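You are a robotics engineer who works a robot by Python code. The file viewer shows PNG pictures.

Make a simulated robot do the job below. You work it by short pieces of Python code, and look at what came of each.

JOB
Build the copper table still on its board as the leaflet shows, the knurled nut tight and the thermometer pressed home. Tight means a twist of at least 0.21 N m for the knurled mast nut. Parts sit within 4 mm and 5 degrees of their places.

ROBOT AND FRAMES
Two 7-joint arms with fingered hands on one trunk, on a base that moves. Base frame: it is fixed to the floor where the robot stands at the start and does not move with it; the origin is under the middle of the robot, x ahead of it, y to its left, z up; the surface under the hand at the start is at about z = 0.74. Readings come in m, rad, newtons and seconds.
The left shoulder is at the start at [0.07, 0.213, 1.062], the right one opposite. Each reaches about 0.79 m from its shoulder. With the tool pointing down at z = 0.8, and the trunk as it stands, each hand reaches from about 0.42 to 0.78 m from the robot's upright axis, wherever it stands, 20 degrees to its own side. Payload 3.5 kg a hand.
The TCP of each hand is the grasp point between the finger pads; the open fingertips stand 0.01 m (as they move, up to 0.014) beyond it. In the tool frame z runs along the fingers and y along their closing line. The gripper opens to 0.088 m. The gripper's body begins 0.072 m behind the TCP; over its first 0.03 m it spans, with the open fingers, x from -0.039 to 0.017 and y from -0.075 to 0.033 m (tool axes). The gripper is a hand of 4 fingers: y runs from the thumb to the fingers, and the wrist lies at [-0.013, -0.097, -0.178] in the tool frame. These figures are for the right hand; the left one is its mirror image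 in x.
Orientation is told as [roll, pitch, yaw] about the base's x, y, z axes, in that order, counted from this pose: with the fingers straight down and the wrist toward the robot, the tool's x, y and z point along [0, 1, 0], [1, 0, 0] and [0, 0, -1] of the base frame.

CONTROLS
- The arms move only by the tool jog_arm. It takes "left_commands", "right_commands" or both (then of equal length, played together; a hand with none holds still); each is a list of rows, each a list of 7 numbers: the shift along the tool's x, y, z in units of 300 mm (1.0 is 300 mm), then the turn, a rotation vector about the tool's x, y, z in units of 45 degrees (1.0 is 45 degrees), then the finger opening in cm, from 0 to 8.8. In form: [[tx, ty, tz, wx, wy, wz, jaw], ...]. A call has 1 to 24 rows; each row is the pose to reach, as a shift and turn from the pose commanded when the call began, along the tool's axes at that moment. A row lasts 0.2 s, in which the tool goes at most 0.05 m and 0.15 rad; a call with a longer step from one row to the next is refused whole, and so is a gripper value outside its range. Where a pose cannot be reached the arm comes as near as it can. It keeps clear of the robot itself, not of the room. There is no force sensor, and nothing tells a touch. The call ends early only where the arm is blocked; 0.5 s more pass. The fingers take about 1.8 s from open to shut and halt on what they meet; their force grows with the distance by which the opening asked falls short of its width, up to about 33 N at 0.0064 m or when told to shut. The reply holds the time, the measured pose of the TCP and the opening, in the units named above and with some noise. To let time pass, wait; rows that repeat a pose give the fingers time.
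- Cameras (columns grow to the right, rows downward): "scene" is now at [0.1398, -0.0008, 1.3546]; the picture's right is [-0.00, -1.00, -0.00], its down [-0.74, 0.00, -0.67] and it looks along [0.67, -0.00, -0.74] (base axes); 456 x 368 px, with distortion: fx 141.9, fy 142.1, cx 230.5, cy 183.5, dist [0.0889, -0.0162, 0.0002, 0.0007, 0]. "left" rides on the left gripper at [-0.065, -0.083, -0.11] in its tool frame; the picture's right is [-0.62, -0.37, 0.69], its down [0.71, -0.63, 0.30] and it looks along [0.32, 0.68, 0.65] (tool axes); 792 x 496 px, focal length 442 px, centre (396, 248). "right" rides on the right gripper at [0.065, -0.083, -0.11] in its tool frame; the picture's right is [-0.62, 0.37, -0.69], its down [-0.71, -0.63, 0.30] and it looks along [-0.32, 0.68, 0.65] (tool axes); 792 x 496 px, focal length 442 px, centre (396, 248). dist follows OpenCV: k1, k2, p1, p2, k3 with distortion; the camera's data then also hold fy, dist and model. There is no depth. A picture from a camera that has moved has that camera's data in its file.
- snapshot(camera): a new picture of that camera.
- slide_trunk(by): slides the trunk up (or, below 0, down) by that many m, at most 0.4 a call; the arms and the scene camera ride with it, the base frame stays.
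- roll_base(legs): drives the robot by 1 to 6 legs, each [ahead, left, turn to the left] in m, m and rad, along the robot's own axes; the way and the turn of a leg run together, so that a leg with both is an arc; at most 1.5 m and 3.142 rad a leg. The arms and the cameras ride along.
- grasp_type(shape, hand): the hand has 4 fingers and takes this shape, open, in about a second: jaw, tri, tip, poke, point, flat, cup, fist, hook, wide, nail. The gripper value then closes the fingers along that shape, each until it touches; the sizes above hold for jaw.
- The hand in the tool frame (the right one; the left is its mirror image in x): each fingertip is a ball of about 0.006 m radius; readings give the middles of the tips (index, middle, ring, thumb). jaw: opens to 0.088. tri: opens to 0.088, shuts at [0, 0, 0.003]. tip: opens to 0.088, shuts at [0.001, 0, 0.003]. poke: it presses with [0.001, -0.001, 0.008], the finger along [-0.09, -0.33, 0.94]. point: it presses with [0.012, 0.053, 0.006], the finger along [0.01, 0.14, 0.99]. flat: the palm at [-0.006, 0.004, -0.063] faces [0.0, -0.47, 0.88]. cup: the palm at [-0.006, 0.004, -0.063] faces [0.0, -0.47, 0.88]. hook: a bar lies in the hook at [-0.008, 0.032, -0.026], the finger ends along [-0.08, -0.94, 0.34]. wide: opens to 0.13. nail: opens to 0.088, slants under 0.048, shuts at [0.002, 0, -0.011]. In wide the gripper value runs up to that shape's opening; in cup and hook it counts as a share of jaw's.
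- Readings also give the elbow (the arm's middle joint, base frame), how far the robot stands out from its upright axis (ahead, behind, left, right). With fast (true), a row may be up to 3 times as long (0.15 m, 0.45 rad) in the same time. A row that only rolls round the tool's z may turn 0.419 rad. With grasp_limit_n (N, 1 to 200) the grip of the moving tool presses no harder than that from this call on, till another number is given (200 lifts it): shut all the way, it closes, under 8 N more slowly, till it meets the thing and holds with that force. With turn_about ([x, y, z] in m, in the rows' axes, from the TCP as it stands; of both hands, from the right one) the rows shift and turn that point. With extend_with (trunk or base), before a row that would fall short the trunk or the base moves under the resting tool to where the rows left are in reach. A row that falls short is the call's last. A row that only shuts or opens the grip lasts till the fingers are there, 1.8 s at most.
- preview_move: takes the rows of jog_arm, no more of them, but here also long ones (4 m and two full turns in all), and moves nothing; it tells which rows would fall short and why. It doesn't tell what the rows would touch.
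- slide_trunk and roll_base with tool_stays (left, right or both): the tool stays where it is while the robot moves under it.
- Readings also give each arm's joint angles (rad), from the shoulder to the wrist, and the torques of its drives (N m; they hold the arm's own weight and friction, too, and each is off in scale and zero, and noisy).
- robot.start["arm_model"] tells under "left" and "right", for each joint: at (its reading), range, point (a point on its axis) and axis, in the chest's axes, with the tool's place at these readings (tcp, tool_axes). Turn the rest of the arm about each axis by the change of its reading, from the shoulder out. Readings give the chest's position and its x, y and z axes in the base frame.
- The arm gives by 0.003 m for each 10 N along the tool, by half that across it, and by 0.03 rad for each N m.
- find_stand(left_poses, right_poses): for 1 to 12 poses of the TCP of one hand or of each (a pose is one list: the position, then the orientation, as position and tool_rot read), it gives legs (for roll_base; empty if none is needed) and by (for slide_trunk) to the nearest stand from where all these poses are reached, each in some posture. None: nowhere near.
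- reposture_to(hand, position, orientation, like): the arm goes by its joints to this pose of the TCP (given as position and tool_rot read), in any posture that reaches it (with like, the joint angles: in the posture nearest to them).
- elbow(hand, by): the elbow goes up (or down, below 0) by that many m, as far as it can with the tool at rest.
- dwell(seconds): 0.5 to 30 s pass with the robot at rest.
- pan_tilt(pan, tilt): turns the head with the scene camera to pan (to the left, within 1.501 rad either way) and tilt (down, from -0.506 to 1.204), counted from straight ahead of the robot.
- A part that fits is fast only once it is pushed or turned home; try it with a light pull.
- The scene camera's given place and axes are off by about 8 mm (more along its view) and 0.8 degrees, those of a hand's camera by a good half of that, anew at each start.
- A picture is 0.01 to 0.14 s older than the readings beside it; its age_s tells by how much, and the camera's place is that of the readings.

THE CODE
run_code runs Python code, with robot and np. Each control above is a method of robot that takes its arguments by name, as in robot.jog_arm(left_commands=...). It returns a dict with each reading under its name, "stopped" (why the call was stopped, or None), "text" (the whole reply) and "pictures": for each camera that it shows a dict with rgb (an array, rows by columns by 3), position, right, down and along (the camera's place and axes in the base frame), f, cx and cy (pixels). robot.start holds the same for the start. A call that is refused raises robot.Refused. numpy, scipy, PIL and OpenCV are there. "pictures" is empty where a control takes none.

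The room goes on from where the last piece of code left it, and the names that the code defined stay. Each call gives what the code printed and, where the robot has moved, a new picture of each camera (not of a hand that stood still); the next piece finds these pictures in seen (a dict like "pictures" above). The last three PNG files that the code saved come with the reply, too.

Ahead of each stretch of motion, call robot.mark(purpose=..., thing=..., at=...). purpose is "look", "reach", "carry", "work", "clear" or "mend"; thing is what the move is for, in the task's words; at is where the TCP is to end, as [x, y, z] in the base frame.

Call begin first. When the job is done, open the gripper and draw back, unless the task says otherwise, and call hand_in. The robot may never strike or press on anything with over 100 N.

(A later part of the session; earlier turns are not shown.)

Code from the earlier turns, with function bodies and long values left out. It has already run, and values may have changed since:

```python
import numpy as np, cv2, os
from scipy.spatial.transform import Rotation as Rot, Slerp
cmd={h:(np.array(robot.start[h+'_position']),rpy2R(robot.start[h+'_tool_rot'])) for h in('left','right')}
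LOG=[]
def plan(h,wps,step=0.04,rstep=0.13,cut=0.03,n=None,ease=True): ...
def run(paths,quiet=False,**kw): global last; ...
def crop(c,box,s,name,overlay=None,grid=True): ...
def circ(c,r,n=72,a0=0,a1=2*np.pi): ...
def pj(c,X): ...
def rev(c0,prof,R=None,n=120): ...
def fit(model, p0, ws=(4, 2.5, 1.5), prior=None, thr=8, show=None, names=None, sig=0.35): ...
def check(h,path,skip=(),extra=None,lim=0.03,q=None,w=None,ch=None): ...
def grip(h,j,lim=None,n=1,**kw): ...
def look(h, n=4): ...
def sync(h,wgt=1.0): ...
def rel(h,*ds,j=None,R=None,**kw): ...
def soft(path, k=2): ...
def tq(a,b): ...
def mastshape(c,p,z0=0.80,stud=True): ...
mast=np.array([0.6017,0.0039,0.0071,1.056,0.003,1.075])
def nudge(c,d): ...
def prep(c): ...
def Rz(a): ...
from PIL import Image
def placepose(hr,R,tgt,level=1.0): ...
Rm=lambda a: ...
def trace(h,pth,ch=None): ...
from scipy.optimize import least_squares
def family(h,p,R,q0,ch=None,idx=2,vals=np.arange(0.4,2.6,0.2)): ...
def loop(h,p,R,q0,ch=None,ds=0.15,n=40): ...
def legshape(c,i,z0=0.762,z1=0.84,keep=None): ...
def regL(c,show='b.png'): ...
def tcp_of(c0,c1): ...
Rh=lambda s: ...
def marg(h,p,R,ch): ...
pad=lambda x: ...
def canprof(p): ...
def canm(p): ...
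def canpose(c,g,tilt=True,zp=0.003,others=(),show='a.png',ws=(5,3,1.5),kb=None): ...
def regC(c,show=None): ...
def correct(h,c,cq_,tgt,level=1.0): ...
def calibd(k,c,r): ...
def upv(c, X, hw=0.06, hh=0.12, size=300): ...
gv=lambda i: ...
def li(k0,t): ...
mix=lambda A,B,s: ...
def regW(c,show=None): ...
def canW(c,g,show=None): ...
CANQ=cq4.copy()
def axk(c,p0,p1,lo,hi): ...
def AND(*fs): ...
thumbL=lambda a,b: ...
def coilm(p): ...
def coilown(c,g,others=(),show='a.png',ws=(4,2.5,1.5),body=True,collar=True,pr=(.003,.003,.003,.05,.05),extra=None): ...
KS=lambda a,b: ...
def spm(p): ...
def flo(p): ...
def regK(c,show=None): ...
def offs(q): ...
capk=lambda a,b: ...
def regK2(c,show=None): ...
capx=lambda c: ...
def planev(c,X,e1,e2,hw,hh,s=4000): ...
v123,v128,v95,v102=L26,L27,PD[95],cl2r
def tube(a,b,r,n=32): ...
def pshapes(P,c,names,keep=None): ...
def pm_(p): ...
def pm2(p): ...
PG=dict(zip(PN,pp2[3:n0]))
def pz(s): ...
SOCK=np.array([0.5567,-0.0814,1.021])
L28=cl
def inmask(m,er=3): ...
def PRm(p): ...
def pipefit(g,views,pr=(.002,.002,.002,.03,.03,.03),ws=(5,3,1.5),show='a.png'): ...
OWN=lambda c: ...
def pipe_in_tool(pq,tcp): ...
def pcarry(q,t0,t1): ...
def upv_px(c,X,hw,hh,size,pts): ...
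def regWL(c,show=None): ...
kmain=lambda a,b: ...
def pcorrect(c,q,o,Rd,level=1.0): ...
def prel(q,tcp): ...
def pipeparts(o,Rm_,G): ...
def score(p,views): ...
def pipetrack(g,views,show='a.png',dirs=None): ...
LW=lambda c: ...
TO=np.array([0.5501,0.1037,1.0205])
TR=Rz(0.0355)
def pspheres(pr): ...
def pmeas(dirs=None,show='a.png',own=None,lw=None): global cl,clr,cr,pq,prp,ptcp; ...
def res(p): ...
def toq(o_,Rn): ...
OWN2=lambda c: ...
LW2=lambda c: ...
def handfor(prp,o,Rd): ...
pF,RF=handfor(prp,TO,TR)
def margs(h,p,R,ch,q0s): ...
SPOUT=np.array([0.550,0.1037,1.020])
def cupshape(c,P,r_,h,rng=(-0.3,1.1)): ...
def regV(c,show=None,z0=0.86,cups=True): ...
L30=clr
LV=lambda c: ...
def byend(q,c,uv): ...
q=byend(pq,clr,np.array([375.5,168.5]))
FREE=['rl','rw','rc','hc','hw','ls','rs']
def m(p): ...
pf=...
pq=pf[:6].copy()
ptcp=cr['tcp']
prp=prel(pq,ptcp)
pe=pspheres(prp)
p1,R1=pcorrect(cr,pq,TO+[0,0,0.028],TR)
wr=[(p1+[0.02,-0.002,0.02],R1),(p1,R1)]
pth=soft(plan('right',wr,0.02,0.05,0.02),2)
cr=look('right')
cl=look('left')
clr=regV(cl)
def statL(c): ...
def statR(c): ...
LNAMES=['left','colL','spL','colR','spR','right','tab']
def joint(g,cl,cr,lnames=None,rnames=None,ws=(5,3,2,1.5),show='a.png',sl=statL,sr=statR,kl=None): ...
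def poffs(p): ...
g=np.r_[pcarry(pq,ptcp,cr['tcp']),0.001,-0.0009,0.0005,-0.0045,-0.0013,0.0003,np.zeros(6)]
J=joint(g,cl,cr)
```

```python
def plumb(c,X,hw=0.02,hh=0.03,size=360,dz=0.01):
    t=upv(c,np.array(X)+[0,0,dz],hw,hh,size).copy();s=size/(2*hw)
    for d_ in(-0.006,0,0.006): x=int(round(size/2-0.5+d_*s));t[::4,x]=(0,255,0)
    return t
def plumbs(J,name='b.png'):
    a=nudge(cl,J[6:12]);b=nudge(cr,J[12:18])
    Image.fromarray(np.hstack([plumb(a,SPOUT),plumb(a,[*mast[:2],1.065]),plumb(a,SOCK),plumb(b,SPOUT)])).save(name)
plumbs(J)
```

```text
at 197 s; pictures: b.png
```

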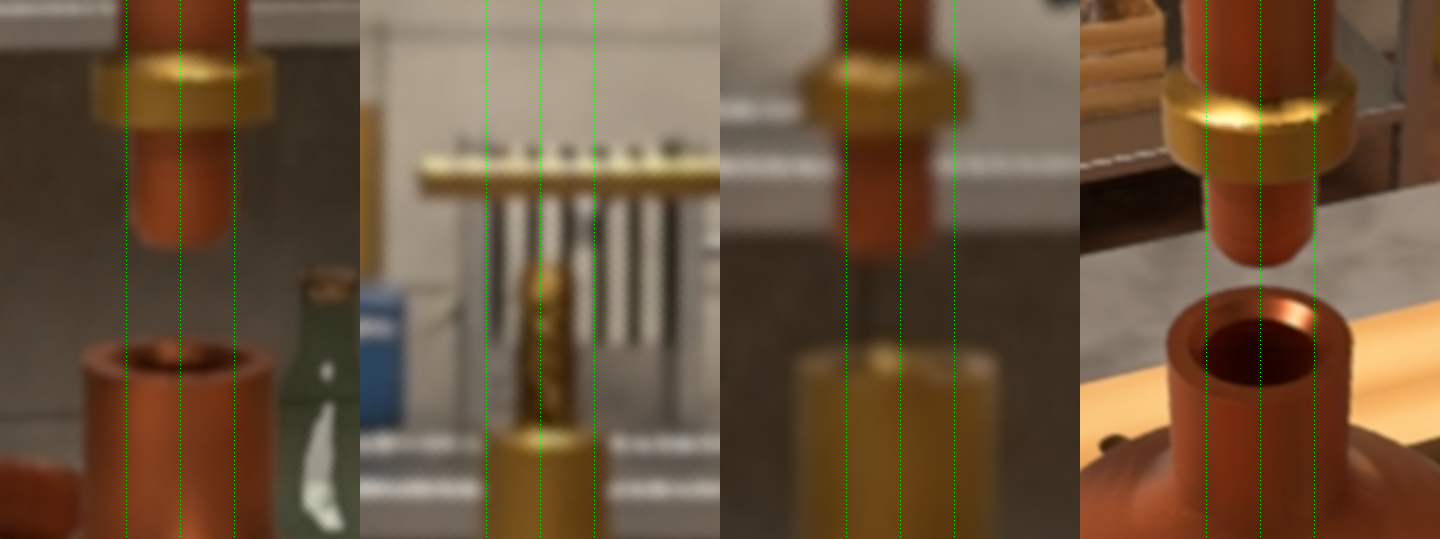

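```python
def pstep(J,dz,dxy=(0,0),n=2,gain=1.0):
    global cr,cl,pq,ptcp
    p1,R1=pcorrect(cr,J[:6],TO+[dxy[0],dxy[1],dz],TR);p0,Q=cmd['right'];print('move mm',((p1-p0)*1e3).round(1),'turn deg',np.degrees(Rot.from_matrix(R1@Q.T).as_rotvec()).round(2))
    pq=J[:6].copy();ptcp=cr['tcp']
    rows=[(np.r_[(p0+(p1-p0)*min(1,s*1.5))[:2],p0[2]+(p1-p0)[2]*s],mix(Q,R1,min(0.999,s*1.5)),0) for s in np.arange(1,n+1)/n]
    return run({'right':rows})
def pagain(J,**kw):
    global cr,cl
    cr=look('right');prep(cr);cl=look('left');prep(cl);sync('right',0)
    J2=joint(np.r_[pcarry(pq,ptcp,cr['tcp']),J[6:12],np.zeros(6)],cl,cr,**kw);poffs(J2);plumbs(J2);return J2
r=pstep(J,0.0208,(0.0002,0),n=3)
J=pagain(J)
```

```text
move mm [ 0.4 -0.5 -5.8] turn deg [ 0.38  1.24 -0.66]
t 197.6 stopped None
right [0.5545, 0.0507, 1.0743] [-0.679, -0.084, 0.245] w 0.0 err mm [-0.6  0.1 -1.4] q [2.595, 0.007, 0.873, 2.152, 1.216, 0.119, -0.113] tq [11.62, 3.76, 1.27, -4.22, 1.12, 0.59, -0.03]
sync right [-0.9 -0.7 -0.6] [-4.5  0.8  1. ]
fit [ 0.5488  0.1026  1.0412 -0.001  -0.0044  0.0499  0.003  -0.0021  0.0006 -0.003  -0.0086  0.0161 -0.0045 -0.0006 -0.0005 -0.0018  0.0145  0.0038] sd mm [0.06 0.03 0.06 0.36 0.97 0.75 0.26 0.24 0.3  0.6  0.6  0.48 0.08 0.08 0.08 0.43 0.38 0.21] med [(137, 0.58), (14, 1.42), (34, 0.73), (27, 0.25), (26, 0.46), (20, 0.23), (20, 0.34), (12, 0.3), (12, 0.87), (8, 0.15), (36, 0.34), (122, 0.39), (60, 0.18), (31, 0.23), (29, 0.2), (78, 0.44), (50, 0.12), (43, 0.27), (39, 0.8), (58, 0.53)]
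left spigot [-1.2 -1.1  7.9] right spigot [ 1.4 -0.6  7.1] tab hole [ 0.3 -0.9  3. ] pitch roll yaw [-0.06 -0.25  2.86]
at 198 s; pictures: scene, right, a.png, b.png
```

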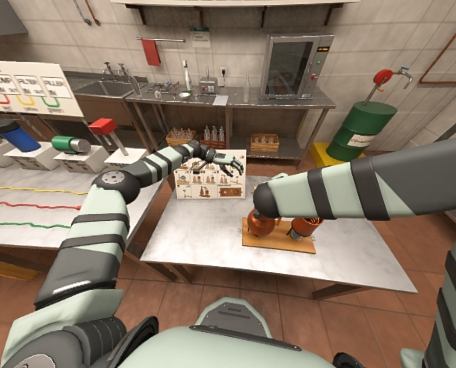

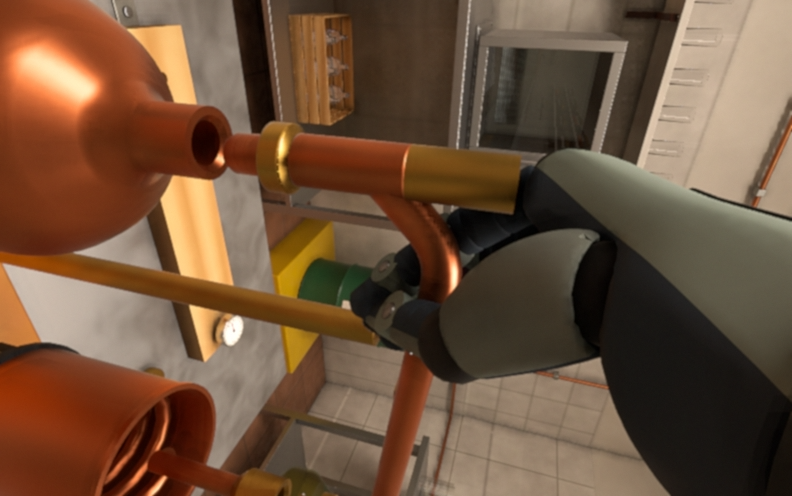

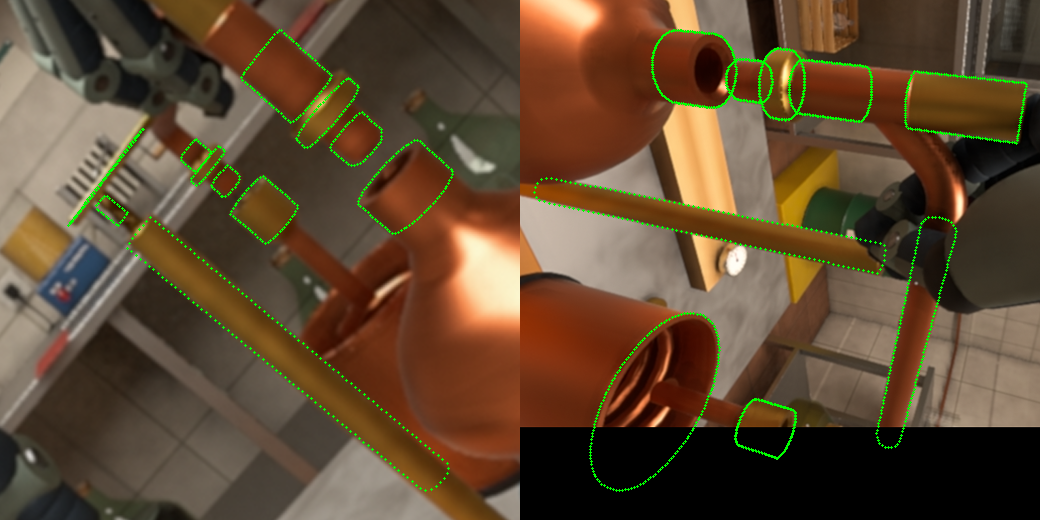

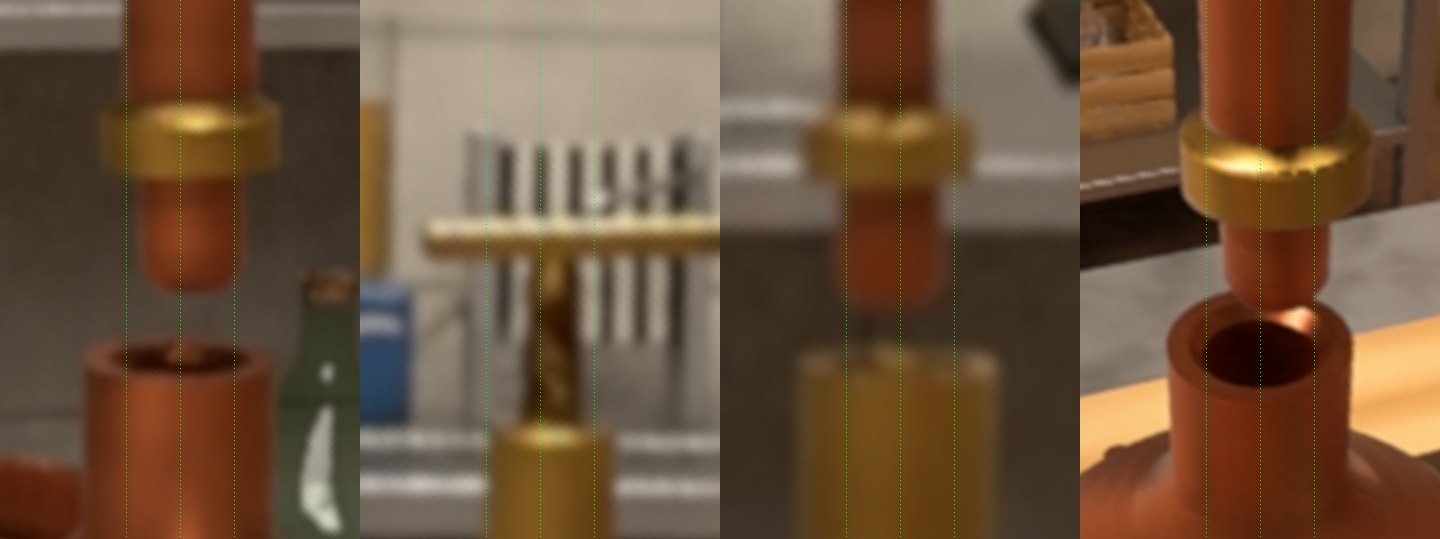

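```python
p0,Q=cmd['right'];pm=cr['tcp'][0];piv=J[:3]+PRm(J)@[0,-0.103,0];dR=Rz(-0.016)
p1=p0+(dR@(pm-piv)+piv-pm)+[-0.0002,0.0012,0];R1=dR@Q;print((p1-p0)*1e3)
pq=J[:6].copy();ptcp=cr['tcp']
r=run({'right':[(p1,R1,0),(p1,R1,0),(p1-[0,0,0.002],R1,0),(p1-[0,0,0.005],R1,0),(p1-[0,0,0.008],R1,0),(p1-[0,0,0.010],R1,0)]})
J[6:12]=[0.001,-0.0009,0.0005,-0.0045,-0.0013,0.0003]
def statL(c): return mastshape(c,mast,0.9,stud=False)+cupshape(c,SPOUT,0.0107,0.012,(-0.3,0.3))+cupshape(c,SOCK,0.0108,0.021,(-1.1,0.3))
def statR(c):
    Qc=tq(*CANQ[3:5])
    return [(c,rev(mast[:2],[(0.85,mast[2]),(mast[3],mast[2])],n=36),AND(axk(c,[*mast[:2],0.9],[*mast[:2],1.0],-0.3,0.3),lambda a,b:(a[:,0]>20)&(a[:,0]<345)))]+cupshape(c,SPOUT,0.0107,0.012,(-0.3,0.5))+[(c,rev(CANQ[:3],[(0.1018,0.0433),(0.1045,0.0433)],Qc),lambda a,b:(b[:,0]>0.2)&(a[:,1]<470)),(c,rev(SOCK,[(0,0.0108),(-0.021,0.0108)],n=60),lambda a,b:(b[:,1]<-0.7)&(a[:,1]<490))]
J=pagain(J,lnames=['left','colL','colR','right','tab'],rnames=['well','left','colL','main'],sl=statL,sr=statR);print(r['right_fingertips'])
```

```text
[0.6024 1.1888 0.    ]
t 199.3 stopped None
right [0.5543, 0.052, 1.0644] [-0.678, -0.083, 0.224] w 0.0 err mm [-1.4  0.2 -1.3] q [2.567, -0.023, 0.862, 2.14, 1.222, 0.124, -0.079] tq [10.95, 3.75, 1.17, -3.76, 0.65, 0.36, -0.01]
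sync right [-1.   0.4 -0.6] [-4.3  2.  -0.9]
fit [ 0.5465  0.106   1.0331 -0.0045 -0.0497  0.0715  0.0021 -0.0016 -0.0019 -0.0046 -0.0066  0.0099 -0.0022  0.0007  0.0006  0.0003  0.0083  0.0033] sd mm [0.11 0.05 0.21 0.77 1.75 1.09 0.43 0.39 0.35 0.86 0.88 0.56 0.3  0.12 0.11 0.56 0.93 0.28] med [(137, 0.38), (16, 0.25), (26, 0.54), (6, 0.36), (6, 0.75), (11, 0.65), (8, 0.43), (14, 0.85), (111, 0.33), (39, 0.24), (31, 0.23), (18, 0.84), (59, 0.6), (26, 0.86), (31, 0.68), (49, 0.46)]
left spigot [-2.8  2.2 -0.1] right spigot [3.6 2.9 0.3] tab hole [-1.6  3.8 -2.2] pitch roll yaw [-0.26 -2.85  4.1 ]
[[0.0055, 0.0014, 0.0025], [-0.0097, 0.001, 0.0011], [-0.0225, 0.0052, 0.0003], [-0.001, 0.0016, -0.0016]]
at 199 s; pictures: scene, right, a.png, b.png
```

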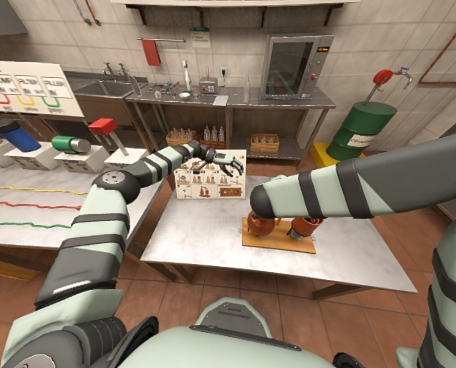

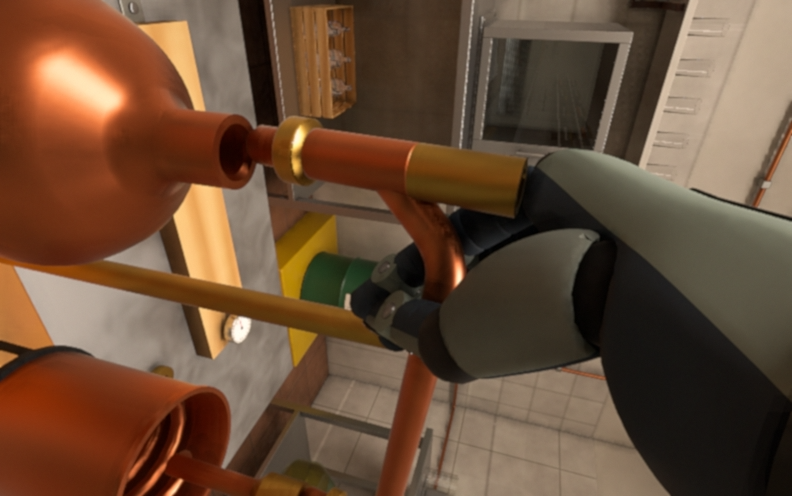

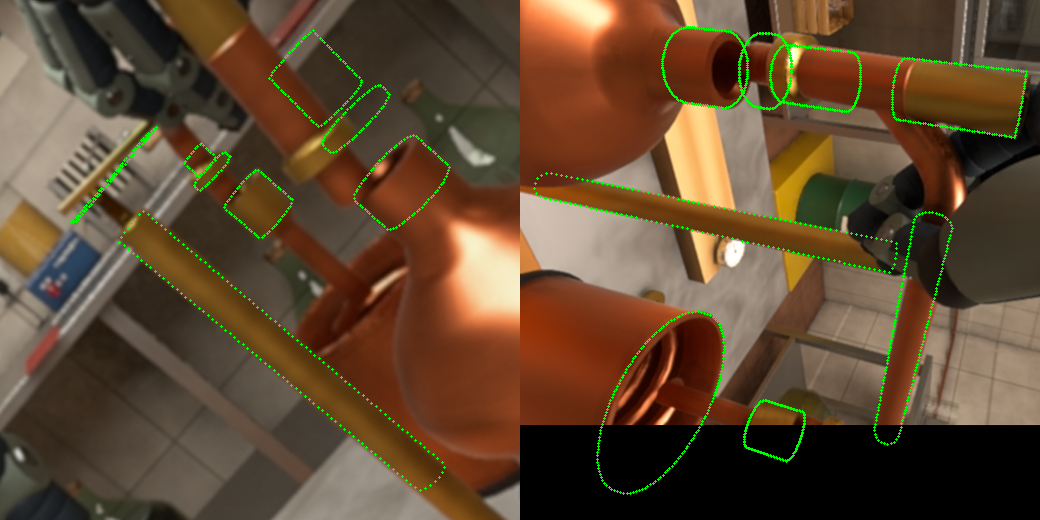

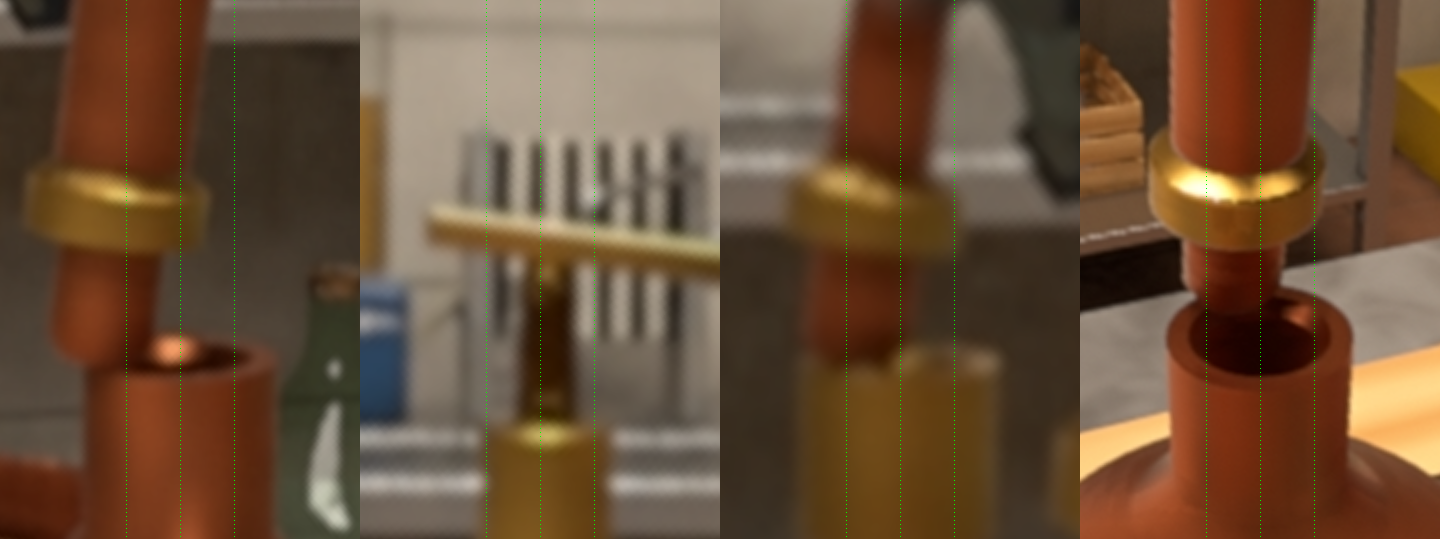

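```python
robot.mark(purpose='mend',thing='pipe',at=[float(v) for v in pF.round(4)])
Jc=J.copy();cl_c,cr_c=cl,cr
r=rel('right',(0,0,0.003),(0,0,0.007),(0,0,0.0095))
cr=look('right');prep(cr);cl=look('left');prep(cl);sync('right',0)
J[6:12]=[0.001,-0.0009,0.0005,-0.0045,-0.0013,0.0003];plumbs(J)
```

```text
t 200.3 stopped None
right [0.5557, 0.0509, 1.0751] [-0.676, -0.081, 0.226] w 0.0 err mm [ 0.  -0.9 -0.1] q [2.594, -0.007, 0.873, 2.133, 1.22, 0.099, -0.108] tq [11.04, 2.87, 0.94, -4.43, 1.12, 0.56, -0.02]
sync right [ 0.  -0.4  0.3] [-3.2  2.4  0.4]
at 200 s; pictures: scene, right, b.png
```

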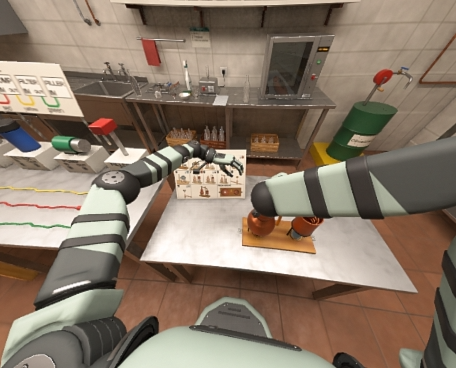

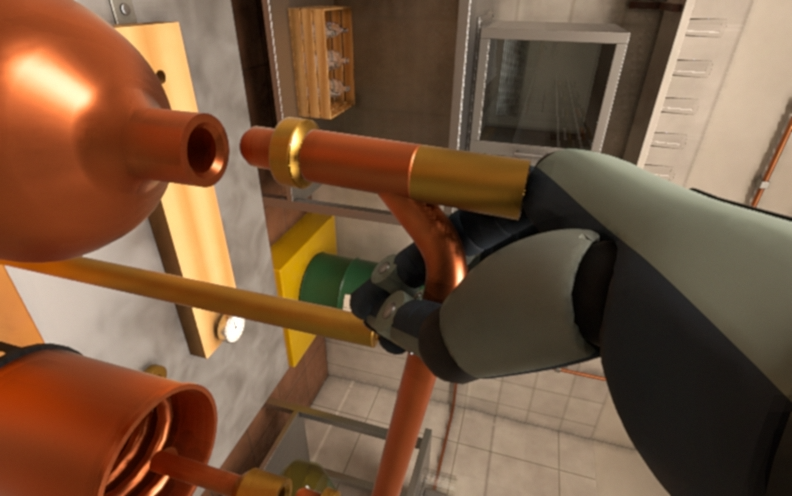

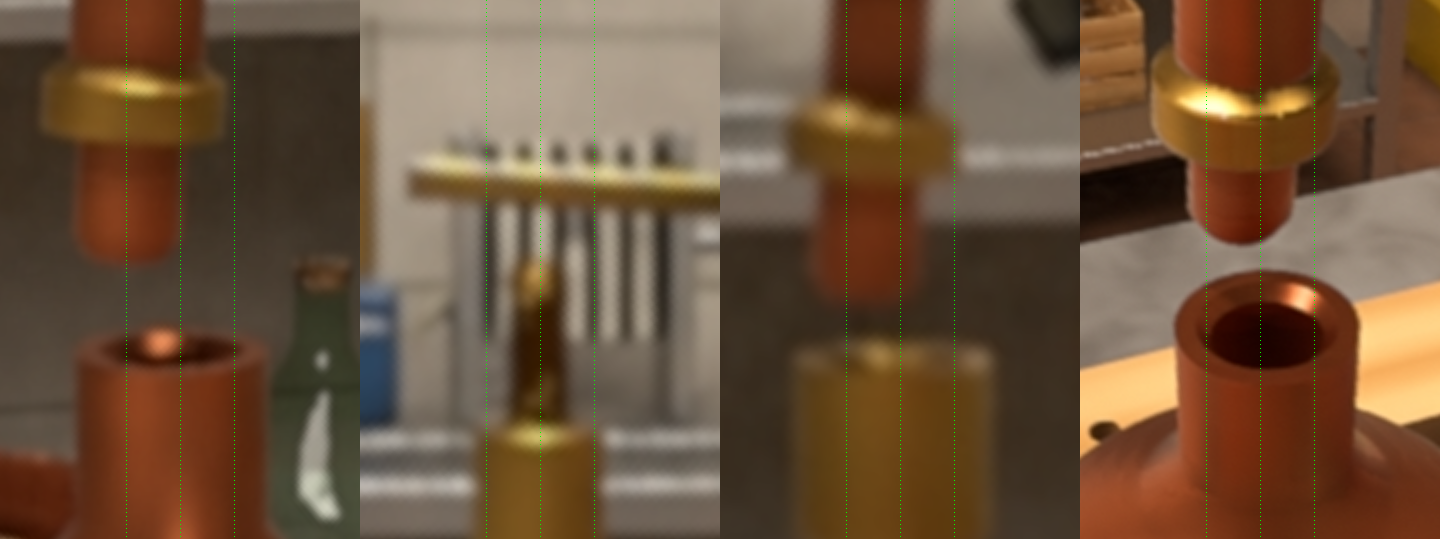

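```python
_pp1=pipeparts
def pipeparts(o,Rm_,G):
    P=_pp1(o,Rm_,G);T=lambda X:np.atleast_2d(X)@Rm_.T+o;zb=G['zb'];zt=zb+G['th']
    P['tab']=(T([[x,-s,z] for x in(0.02,G['xt']) for s in(G['s1'],G['s2']) for z in(zb,zt)]),P['tab'][1])
    P['hole']=([T(circ([G['xh'],-G['sh'],z],G['rh'],32)) for z in(zb,zt)],None)
    return P
PG.update(zb=0.036,th=0.0035,xt=0.0607,s1=0.0892,s2=0.1143,xh=0.048,sh=0.1017,rh=0.0047)
v153=calibd(*LOG[li('left',153.0)[0]]);prep(v153)
FR=['th','xt','s1','s2','xh','sh','rh'];vs=[v123,v128,v153]
def m(p):
    G=dict(PG);G.update(zip(FR,p[3:10]));P=pipeparts(np.array([p[0],p[1],0.766]),Rz(p[2]),G);o=[]
    for i,(v,nm) in enumerate(zip(vs,[['well','colL','main','tab','hole'],['well','colL','colR','main','tab','hole'],['well','main','tab','hole']])):
        c=nudge(v,np.r_[p[10+3*i:13+3*i],0,0,0]);o+=pshapes(P,c,nm)
    return o
pt=fit(m,np.r_[0.8132,0.0039,0.035,[PG[k] for k in FR],np.zeros(9)],ws=(3,2,1.5),prior=[.002,.002,.002,.0003]+[.002]*6+[.0005]*9,thr=4,show='a.png')
print(dict(zip(FR,(pt[3:10]*1e3).round(2))))
def stat(c,p,names):
    mm=np.r_[p[0:2],mast[2:]];o=[]
    if 'mast' in names: o+=mastshape(c,mm,names['mast'])
    if 'mastR' in names: o+=[(c,rev(mm[:2],[(0.85,mast[2]),(mast[3],mast[2])],n=36),AND(axk(c,[*mm[:2],0.9],[*mm[:2],1.0],-0.3,0.3),lambda a,b:(a[:,0]>20)&(a[:,0]<345)))]
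    o+=cupshape(c,p[2:5],0.0107,0.012)
    o+=[(c,rev(p[5:8],[(0,0.0108),(-0.021,0.0108)],n=60),AND(axk(c,SOCK-[0,0,.1],SOCK,-0.3,1.1),lambda a,b:a[:,1]<490))]
    if 'can' in names: o+=[(c,rev(CANQ[:3],[(0.1018,0.0433),(0.1045,0.0433)],tq(*CANQ[3:5])),names['can'])]
    return o
VS=[(L28,{'mast':1.0,'can':lambda a,b:(b[:,1]<-0.1)&(b[:,0]<0.5)}),(L30,{'mast':0.86}),(cr,{'mastR':1,'can':lambda a,b:(b[:,0]>0.2)&(a[:,1]<470)})]
for v,_ in VS: prep(v)
def m(p): return sum([stat(nudge(v,p[8+6*i:14+6*i]),p,nm) for i,(v,nm) in enumerate(VS)],[])
st=fit(m,np.r_[mast[:2],SPOUT,SOCK,np.zeros(18)],ws=(5,3,2,1.5),prior=[.0001,.0001]+[.001,.001,.0002]*2+([.0005]*3+[.001]*3)*3,thr=4,show='b.png')
print('spout',(st[2:5]-SPOUT)*1e3,'sock',(st[5:8]-SOCK)*1e3,'mast from spout, board frame',(Rz(-0.0355)@np.r_[st[:2]-st[2:4],0]*1e3).round(1),'from socket',(Rz(-0.0355)@np.r_[st[:2]-st[5:7],0]*1e3).round(1))
```

```text
fit [ 0.8127  0.0042  0.0403  0.0029  0.0609  0.0894  0.1151  0.0481  0.1022  0.0049  0.0003  0.0001 -0.0001 -0.0002  0.0002 -0.0008 -0.0004 -0.0005  0.0007] sd mm [0.29 0.29 0.21 0.17 0.12 0.07 0.13 0.08 0.1  0.06 0.25 0.28 0.27 0.26 0.28 0.28 0.24 0.28 0.27] med [(39, 0.26), (21, 0.3), (131, 0.37), (68, 0.1), (19, 0.11), (29, 0.26), (16, 0.37), (18, 0.48), (128, 0.28), (56, 0.15), (16, 0.13), (45, 0.16), (109, 0.42), (71, 0.09), (20, 0.16)]
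{'th': np.float64(2.9), 'xt': np.float64(60.89), 's1': np.float64(89.36), 's2': np.float64(115.07), 'xh': np.float64(48.12), 'sh': np.float64(102.24), 'rh': np.float64(4.87)}
fit [ 0.6017  0.0038  0.5501  0.1039  1.0203  0.5573 -0.0817  1.0214  0.0004  0.0002  0.0002 -0.0013 -0.0009 -0.0015 -0.0002 -0.0005  0.0004  0.0009 -0.0009
  0.0034 -0.0008 -0.0004 -0.0001 -0.0008  0.0016  0.0021] sd mm [0.08 0.09 0.1  0.15 0.1  0.12 0.26 0.1  0.24 0.24 0.37 0.61 0.58 0.65 0.28 0.28 0.38 0.72 0.66 0.38 0.18 0.19 0.22 0.74 0.58 0.26] med [(54, 0.43), (15, 1.47), (33, 0.26), (30, 0.29), (39, 0.12), (138, 0.32), (14, 0.73), (34, 0.47), (26, 0.37), (121, 0.31), (62, 0.23), (20, 0.33), (31, 0.13)]
spout [0.1275 0.1945 0.3423] sock [ 0.5529 -0.347   0.3988] mast from spout, board frame [  48.  -101.9    0. ] from socket [47.4 83.9  0. ]
at 200 s; pictures: a.png, b.png
```

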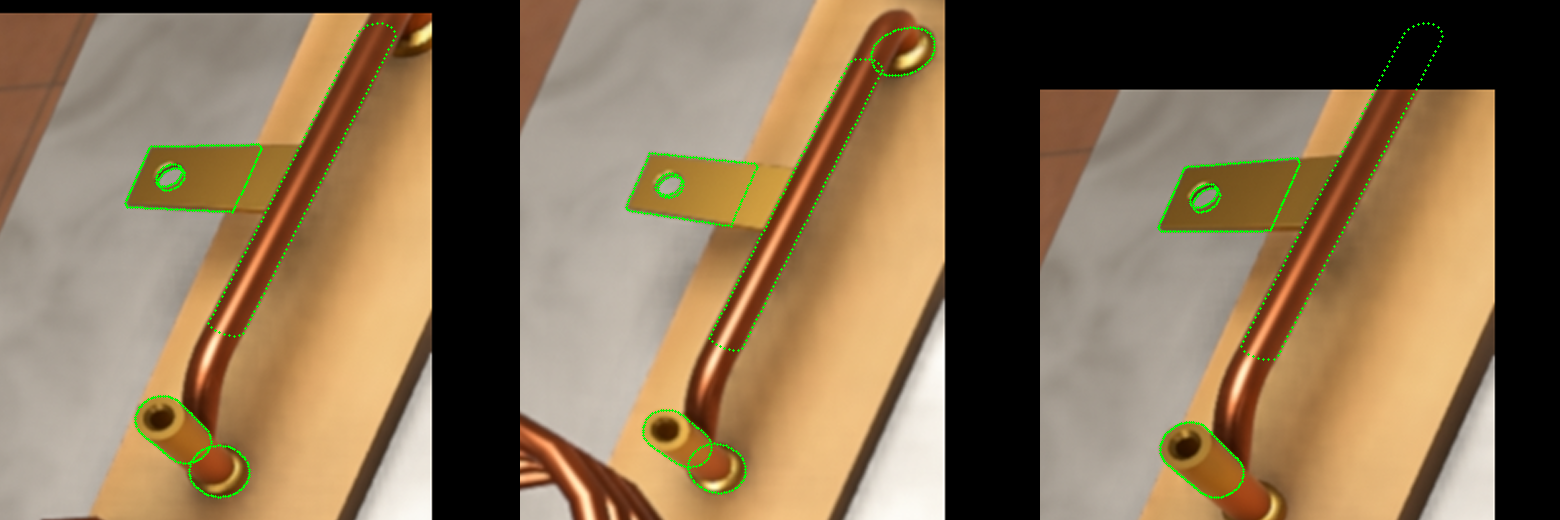

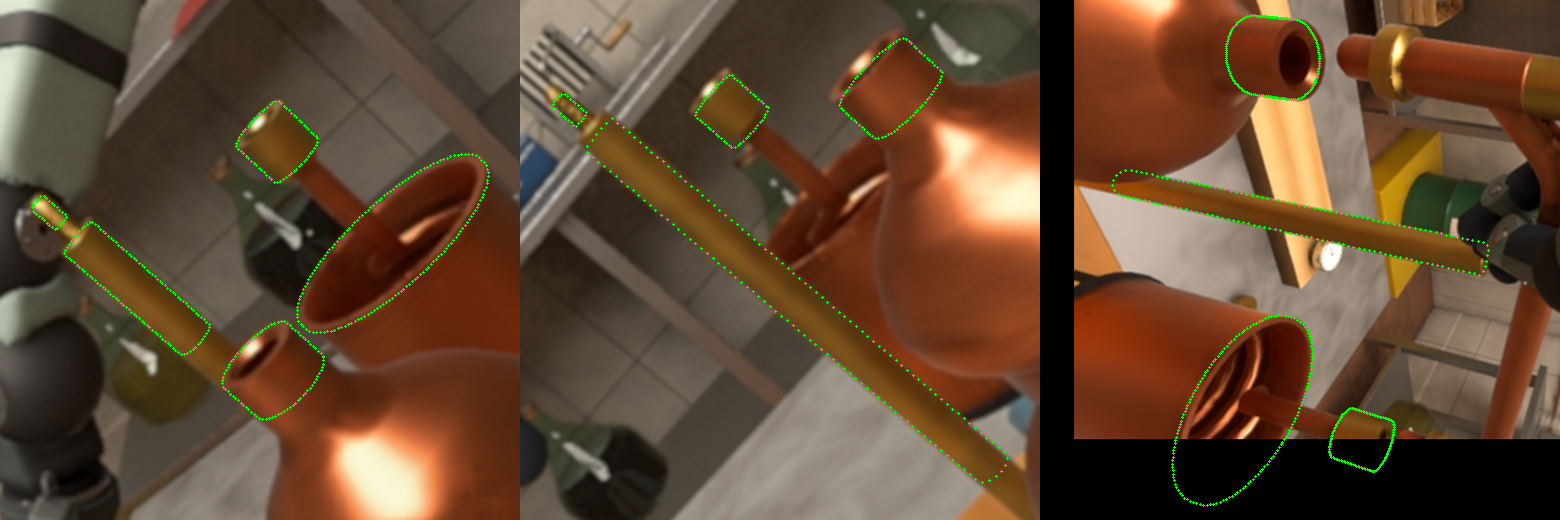

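```python
PG.update(zip(FR,pt[3:10]));SPOUT=st[2:5].copy();SOCK=st[5:8].copy();YT=np.arctan2(SOCK[0]-SPOUT[0],SPOUT[1]-SOCK[1]);print(YT)
def direct(dxl,dxr,rightoff,gapl,gapr,roll_deg):
    d=(SPOUT-cr['position'])[:2];d/=np.linalg.norm(d);rv=np.array([d[1],-d[0]]);dyl=(rightoff-rv[0]*dxl)/rv[1]
    tipL=SPOUT+np.array([dxl,dyl,gapl])*1e-3;pitch=(tipL[2]-SOCK[2]-gapr*1e-3)/PG['L'];yaw=YT+(dxr-dxl)*1e-3/PG['L']
    q=np.r_[0,0,0,pitch,np.radians(roll_deg),yaw];q[:3]=tipL+PRm(q)@[0,0,0.0133];poffs(q);return q
q=direct(5.0,3.0,-2.8,9.8,5.8,-2.8)
TO=np.r_[SPOUT[:2]+[-0.0002,0.0001],1.0205];TR=Rz(0.0375)
r=pstep(np.r_[q],0.0235,n=3)
cr=look('right');prep(cr);cl=look('left');prep(cl);sync('right',0);plumbs(J)
```

```text
0.03836368019611006
left spigot [5.  1.2 9.8] right spigot [3.  2.1 6.1] tab hole [ 1.9 -0.5  5.8] pitch roll yaw [ 0.91 -2.8   1.58]
move mm [-2.4 -0.3  1.3] turn deg [-0.93  2.8   0.57]
t 201.4 stopped None
right [0.5531, 0.0505, 1.0762] [-0.677, -0.039, 0.233] w 0.0 err mm [-0.1 -1.  -0.3] q [2.599, 0.005, 0.876, 2.114, 1.21, 0.056, -0.166] tq [11.92, 3.59, 1.13, -4.51, 0.98, 0.51, -0.05]
sync right [ 0.  -0.2 -0.3] [ 1.3 -3.9 -3.1]
at 201 s; pictures: scene, b.png
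```

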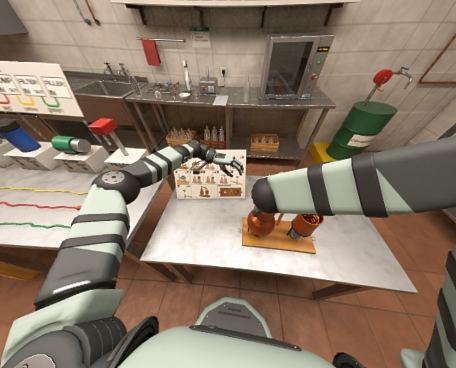

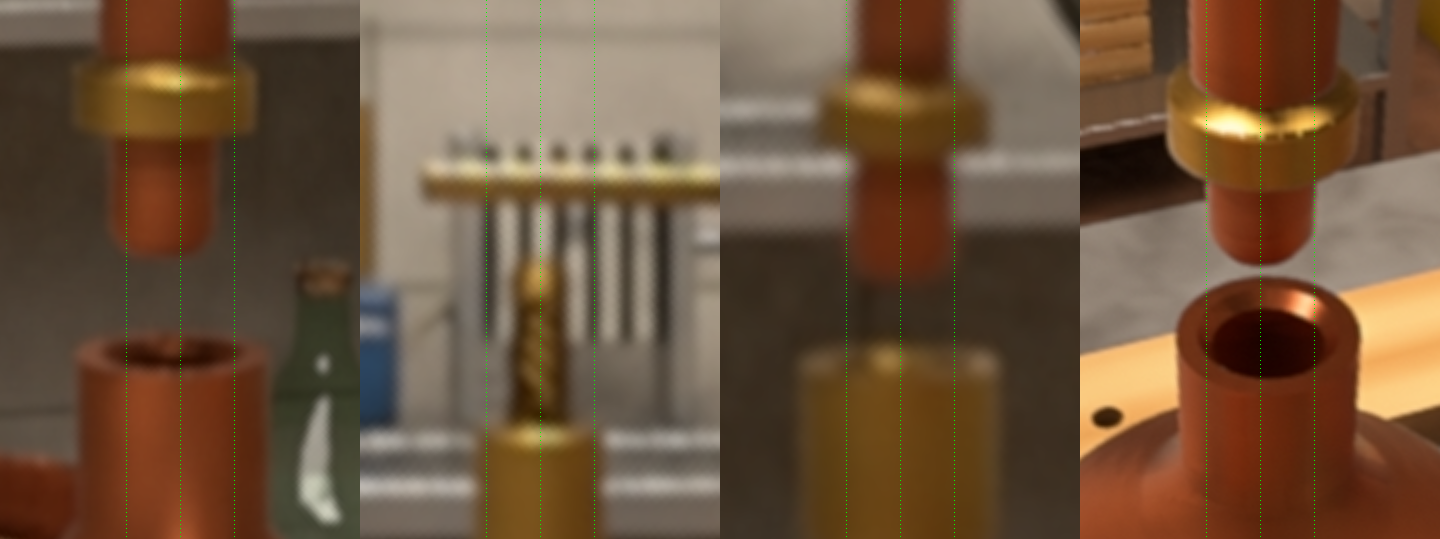

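```python
robot.mark(purpose='carry',thing='pipe',at=[0.553,0.051,1.052])
r=rel('right',(0.0002,-0.0003,-0.003),(0.0002,-0.0005,-0.005))
cr=look('right');prep(cr);cl=look('left');prep(cl);sync('right',0);plumbs(J)
```

```text
t 202.2 stopped None
right [0.5533, 0.0513, 1.0699] [-0.676, -0.039, 0.233] w 0.0 err mm [-0.1  0.3 -1.6] q [2.588, -0.002, 0.871, 2.119, 1.208, 0.068, -0.152] tq [11.62, 3.05, 1.35, -4.11, 1.12, 0.55, -0.02]
sync right [ 0.1 -0.2 -1. ] [ 3.6 -4.7 -4.9]
at 202 s; pictures: scene, right, b.png
```

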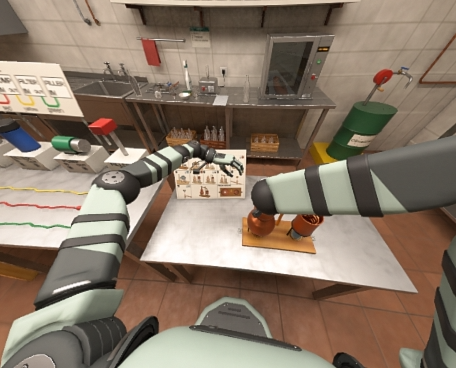

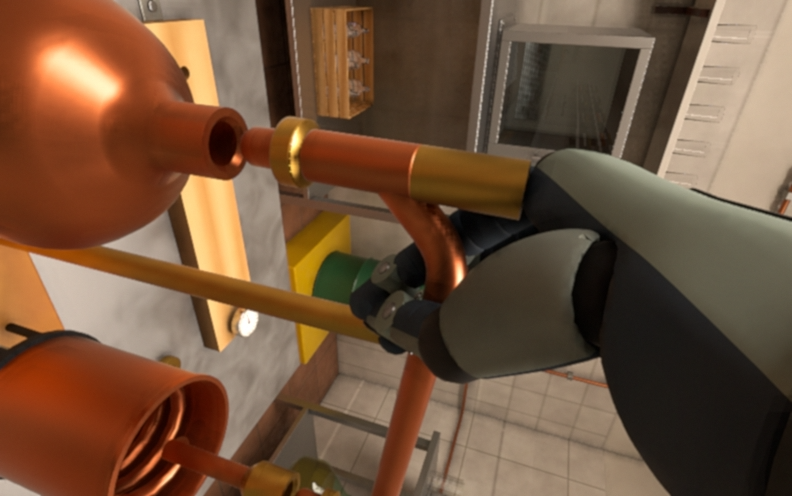

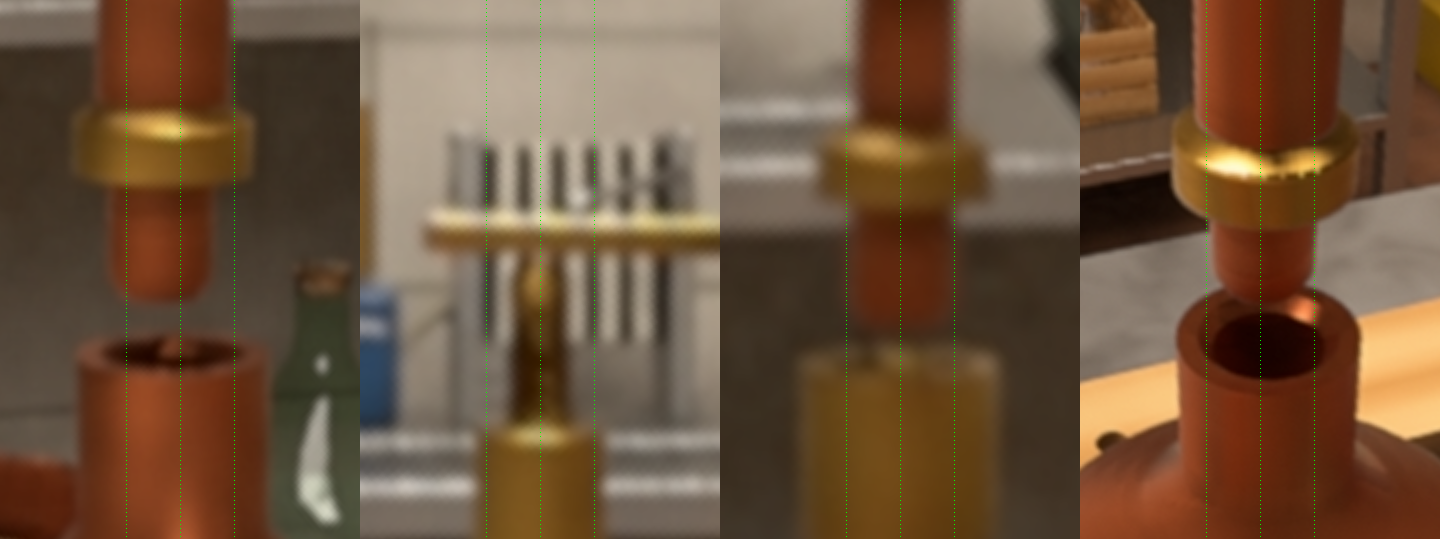

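```python
r=rel('right',(-0.0002,0.0007,-0.0005),(-0.0002,0.0007,-0.003),(-0.0002,0.0007,-0.0055),(-0.0002,0.0007,-0.007))
cr=look('right');prep(cr);cl=look('left');prep(cl);sync('right',0);plumbs(J)
```

```text
t 203.3 stopped None
right [0.5524, 0.0512, 1.0644] [-0.677, -0.037, 0.235] w 0.0 err mm [-0.8 -0.5 -0.1] q [2.571, -0.012, 0.864, 2.122, 1.206, 0.084, -0.133] tq [11.39, 3.08, 0.99, -4.28, 1.16, 0.58, 0.0]
sync right [ 0.   0.1 -0.9] [ 2.  -1.8 -2.9]
at 203 s; pictures: scene, right, b.png
```

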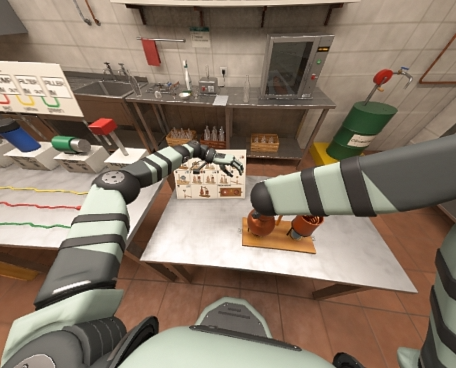

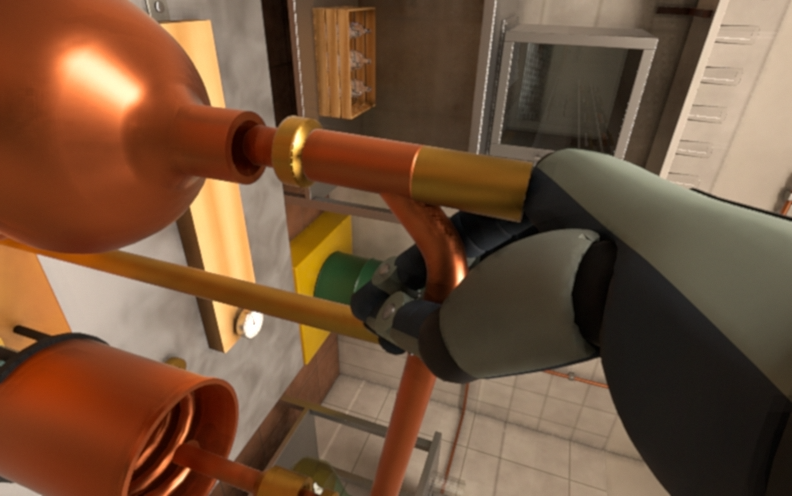

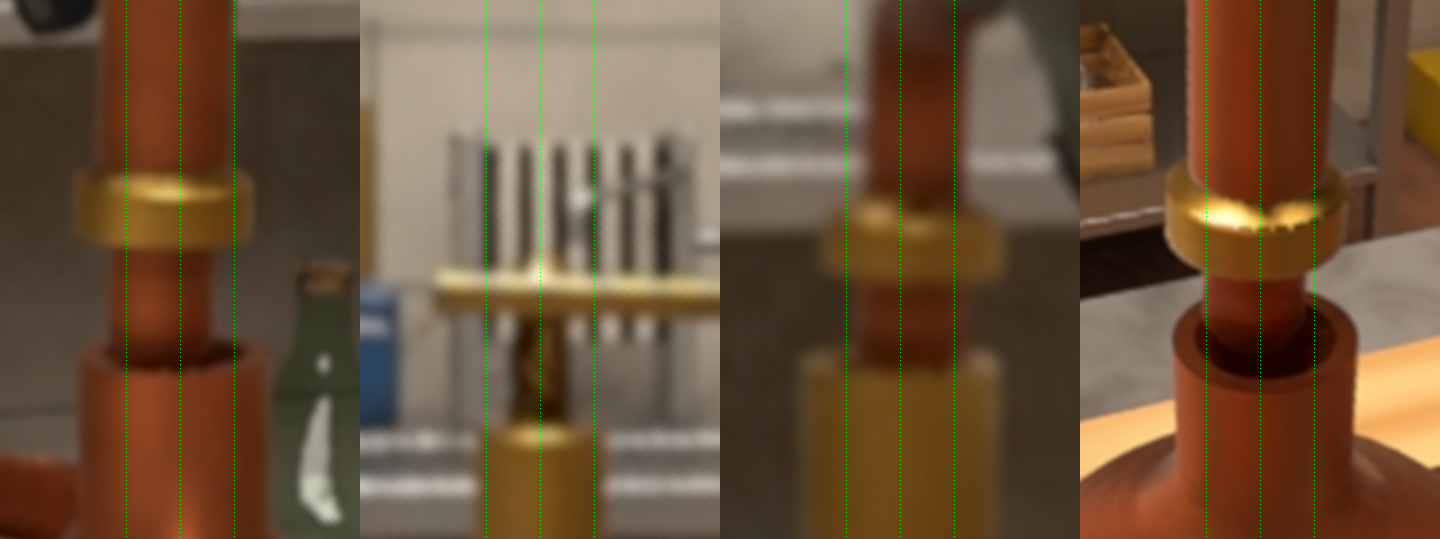

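```python
p0,Q=cmd['right'];pm=cr['tcp'][0];piv=np.array([0.5535,0.002,1.05]);dR=Rz(0.013)
p1=p0+(dR@(pm-piv)+piv-pm)+[0.0002,-0.0003,0];R1=dR@Q
r=run({'right':[(p1-[0,0,z],R1,0) for z in(0.0005,0.0025,0.005,0.008,0.0105,0.012)]})
cr=look('right');prep(cr);cl=look('left');prep(cl);sync('right',0);plumbs(J)
```

```text
t 205.0 stopped None
right [0.5521, 0.053, 1.0519] [-0.678, -0.037, 0.25] w 0.0 err mm [-0.7  1.7 -0.6] q [2.55, -0.023, 0.852, 2.143, 1.196, 0.12, -0.113] tq [11.18, 3.95, 0.92, -4.16, 0.98, 0.56, -0.01]
sync right [-0.6  1.  -0.7] [ 1.5 -2.2  0.7]
at 205 s; pictures: scene, right, b.png
```

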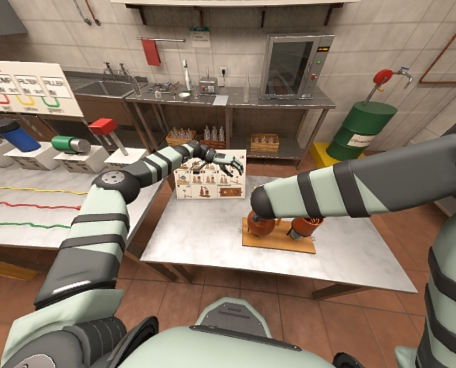

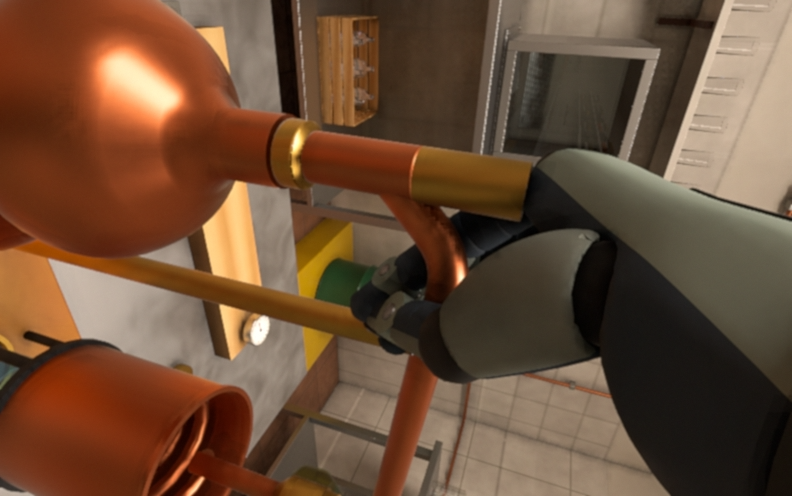

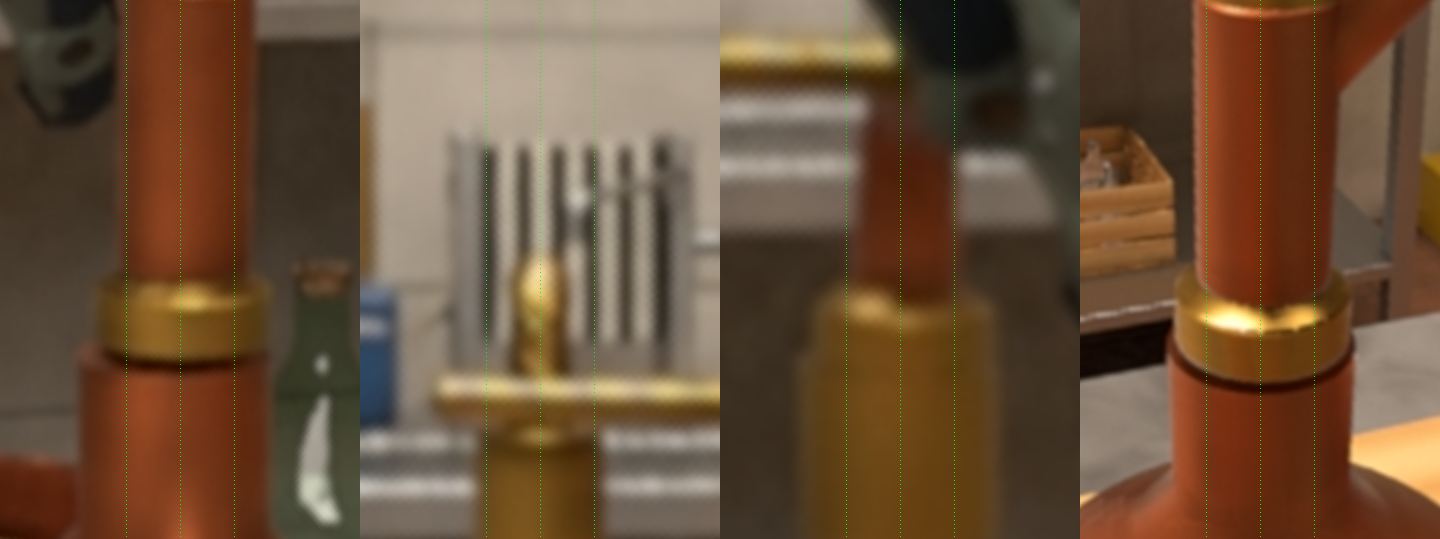

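```python
r=rel('right',(0.0003,-0.0004,-0.0015))
robot.mark(purpose='clear',thing='pipe',at=[0.553,0.05,1.10])
r=grip('right',3.0)
cr=look('right');prep(cr);cl=look('left');prep(cl);sync('right',0);plumbs(J)
```

```text
t 205.6 stopped None
right [0.5522, 0.0515, 1.0497] [-0.678, -0.037, 0.25] w 0.0 err mm [-0.9  0.6 -1.3] q [2.543, -0.023, 0.848, 2.14, 1.194, 0.127, -0.112] tq [11.42, 3.14, 1.23, -3.63, 0.86, 0.43, 0.05]
t 207.3 stopped None
right [0.5526, 0.0523, 1.0487] [-0.678, -0.037, 0.25] w 0.0301 err mm [-0.5  1.4 -2.3] q [2.543, -0.023, 0.846, 2.143, 1.194, 0.129, -0.11] tq [11.04, 3.51, 1.29, -3.47, 0.83, 0.34, 0.06]
[[0.0044, 0.0213, 0.0029], [-0.0099, 0.02, 0.0033], [-0.0239, 0.0212, -0.0009], [-0.0004, -0.022, 0.0014]]
sync right [ 0.1  0.5 -1.7] [ 0.3 -2.6  0.1]
at 207 s; pictures: scene, right, b.png
```

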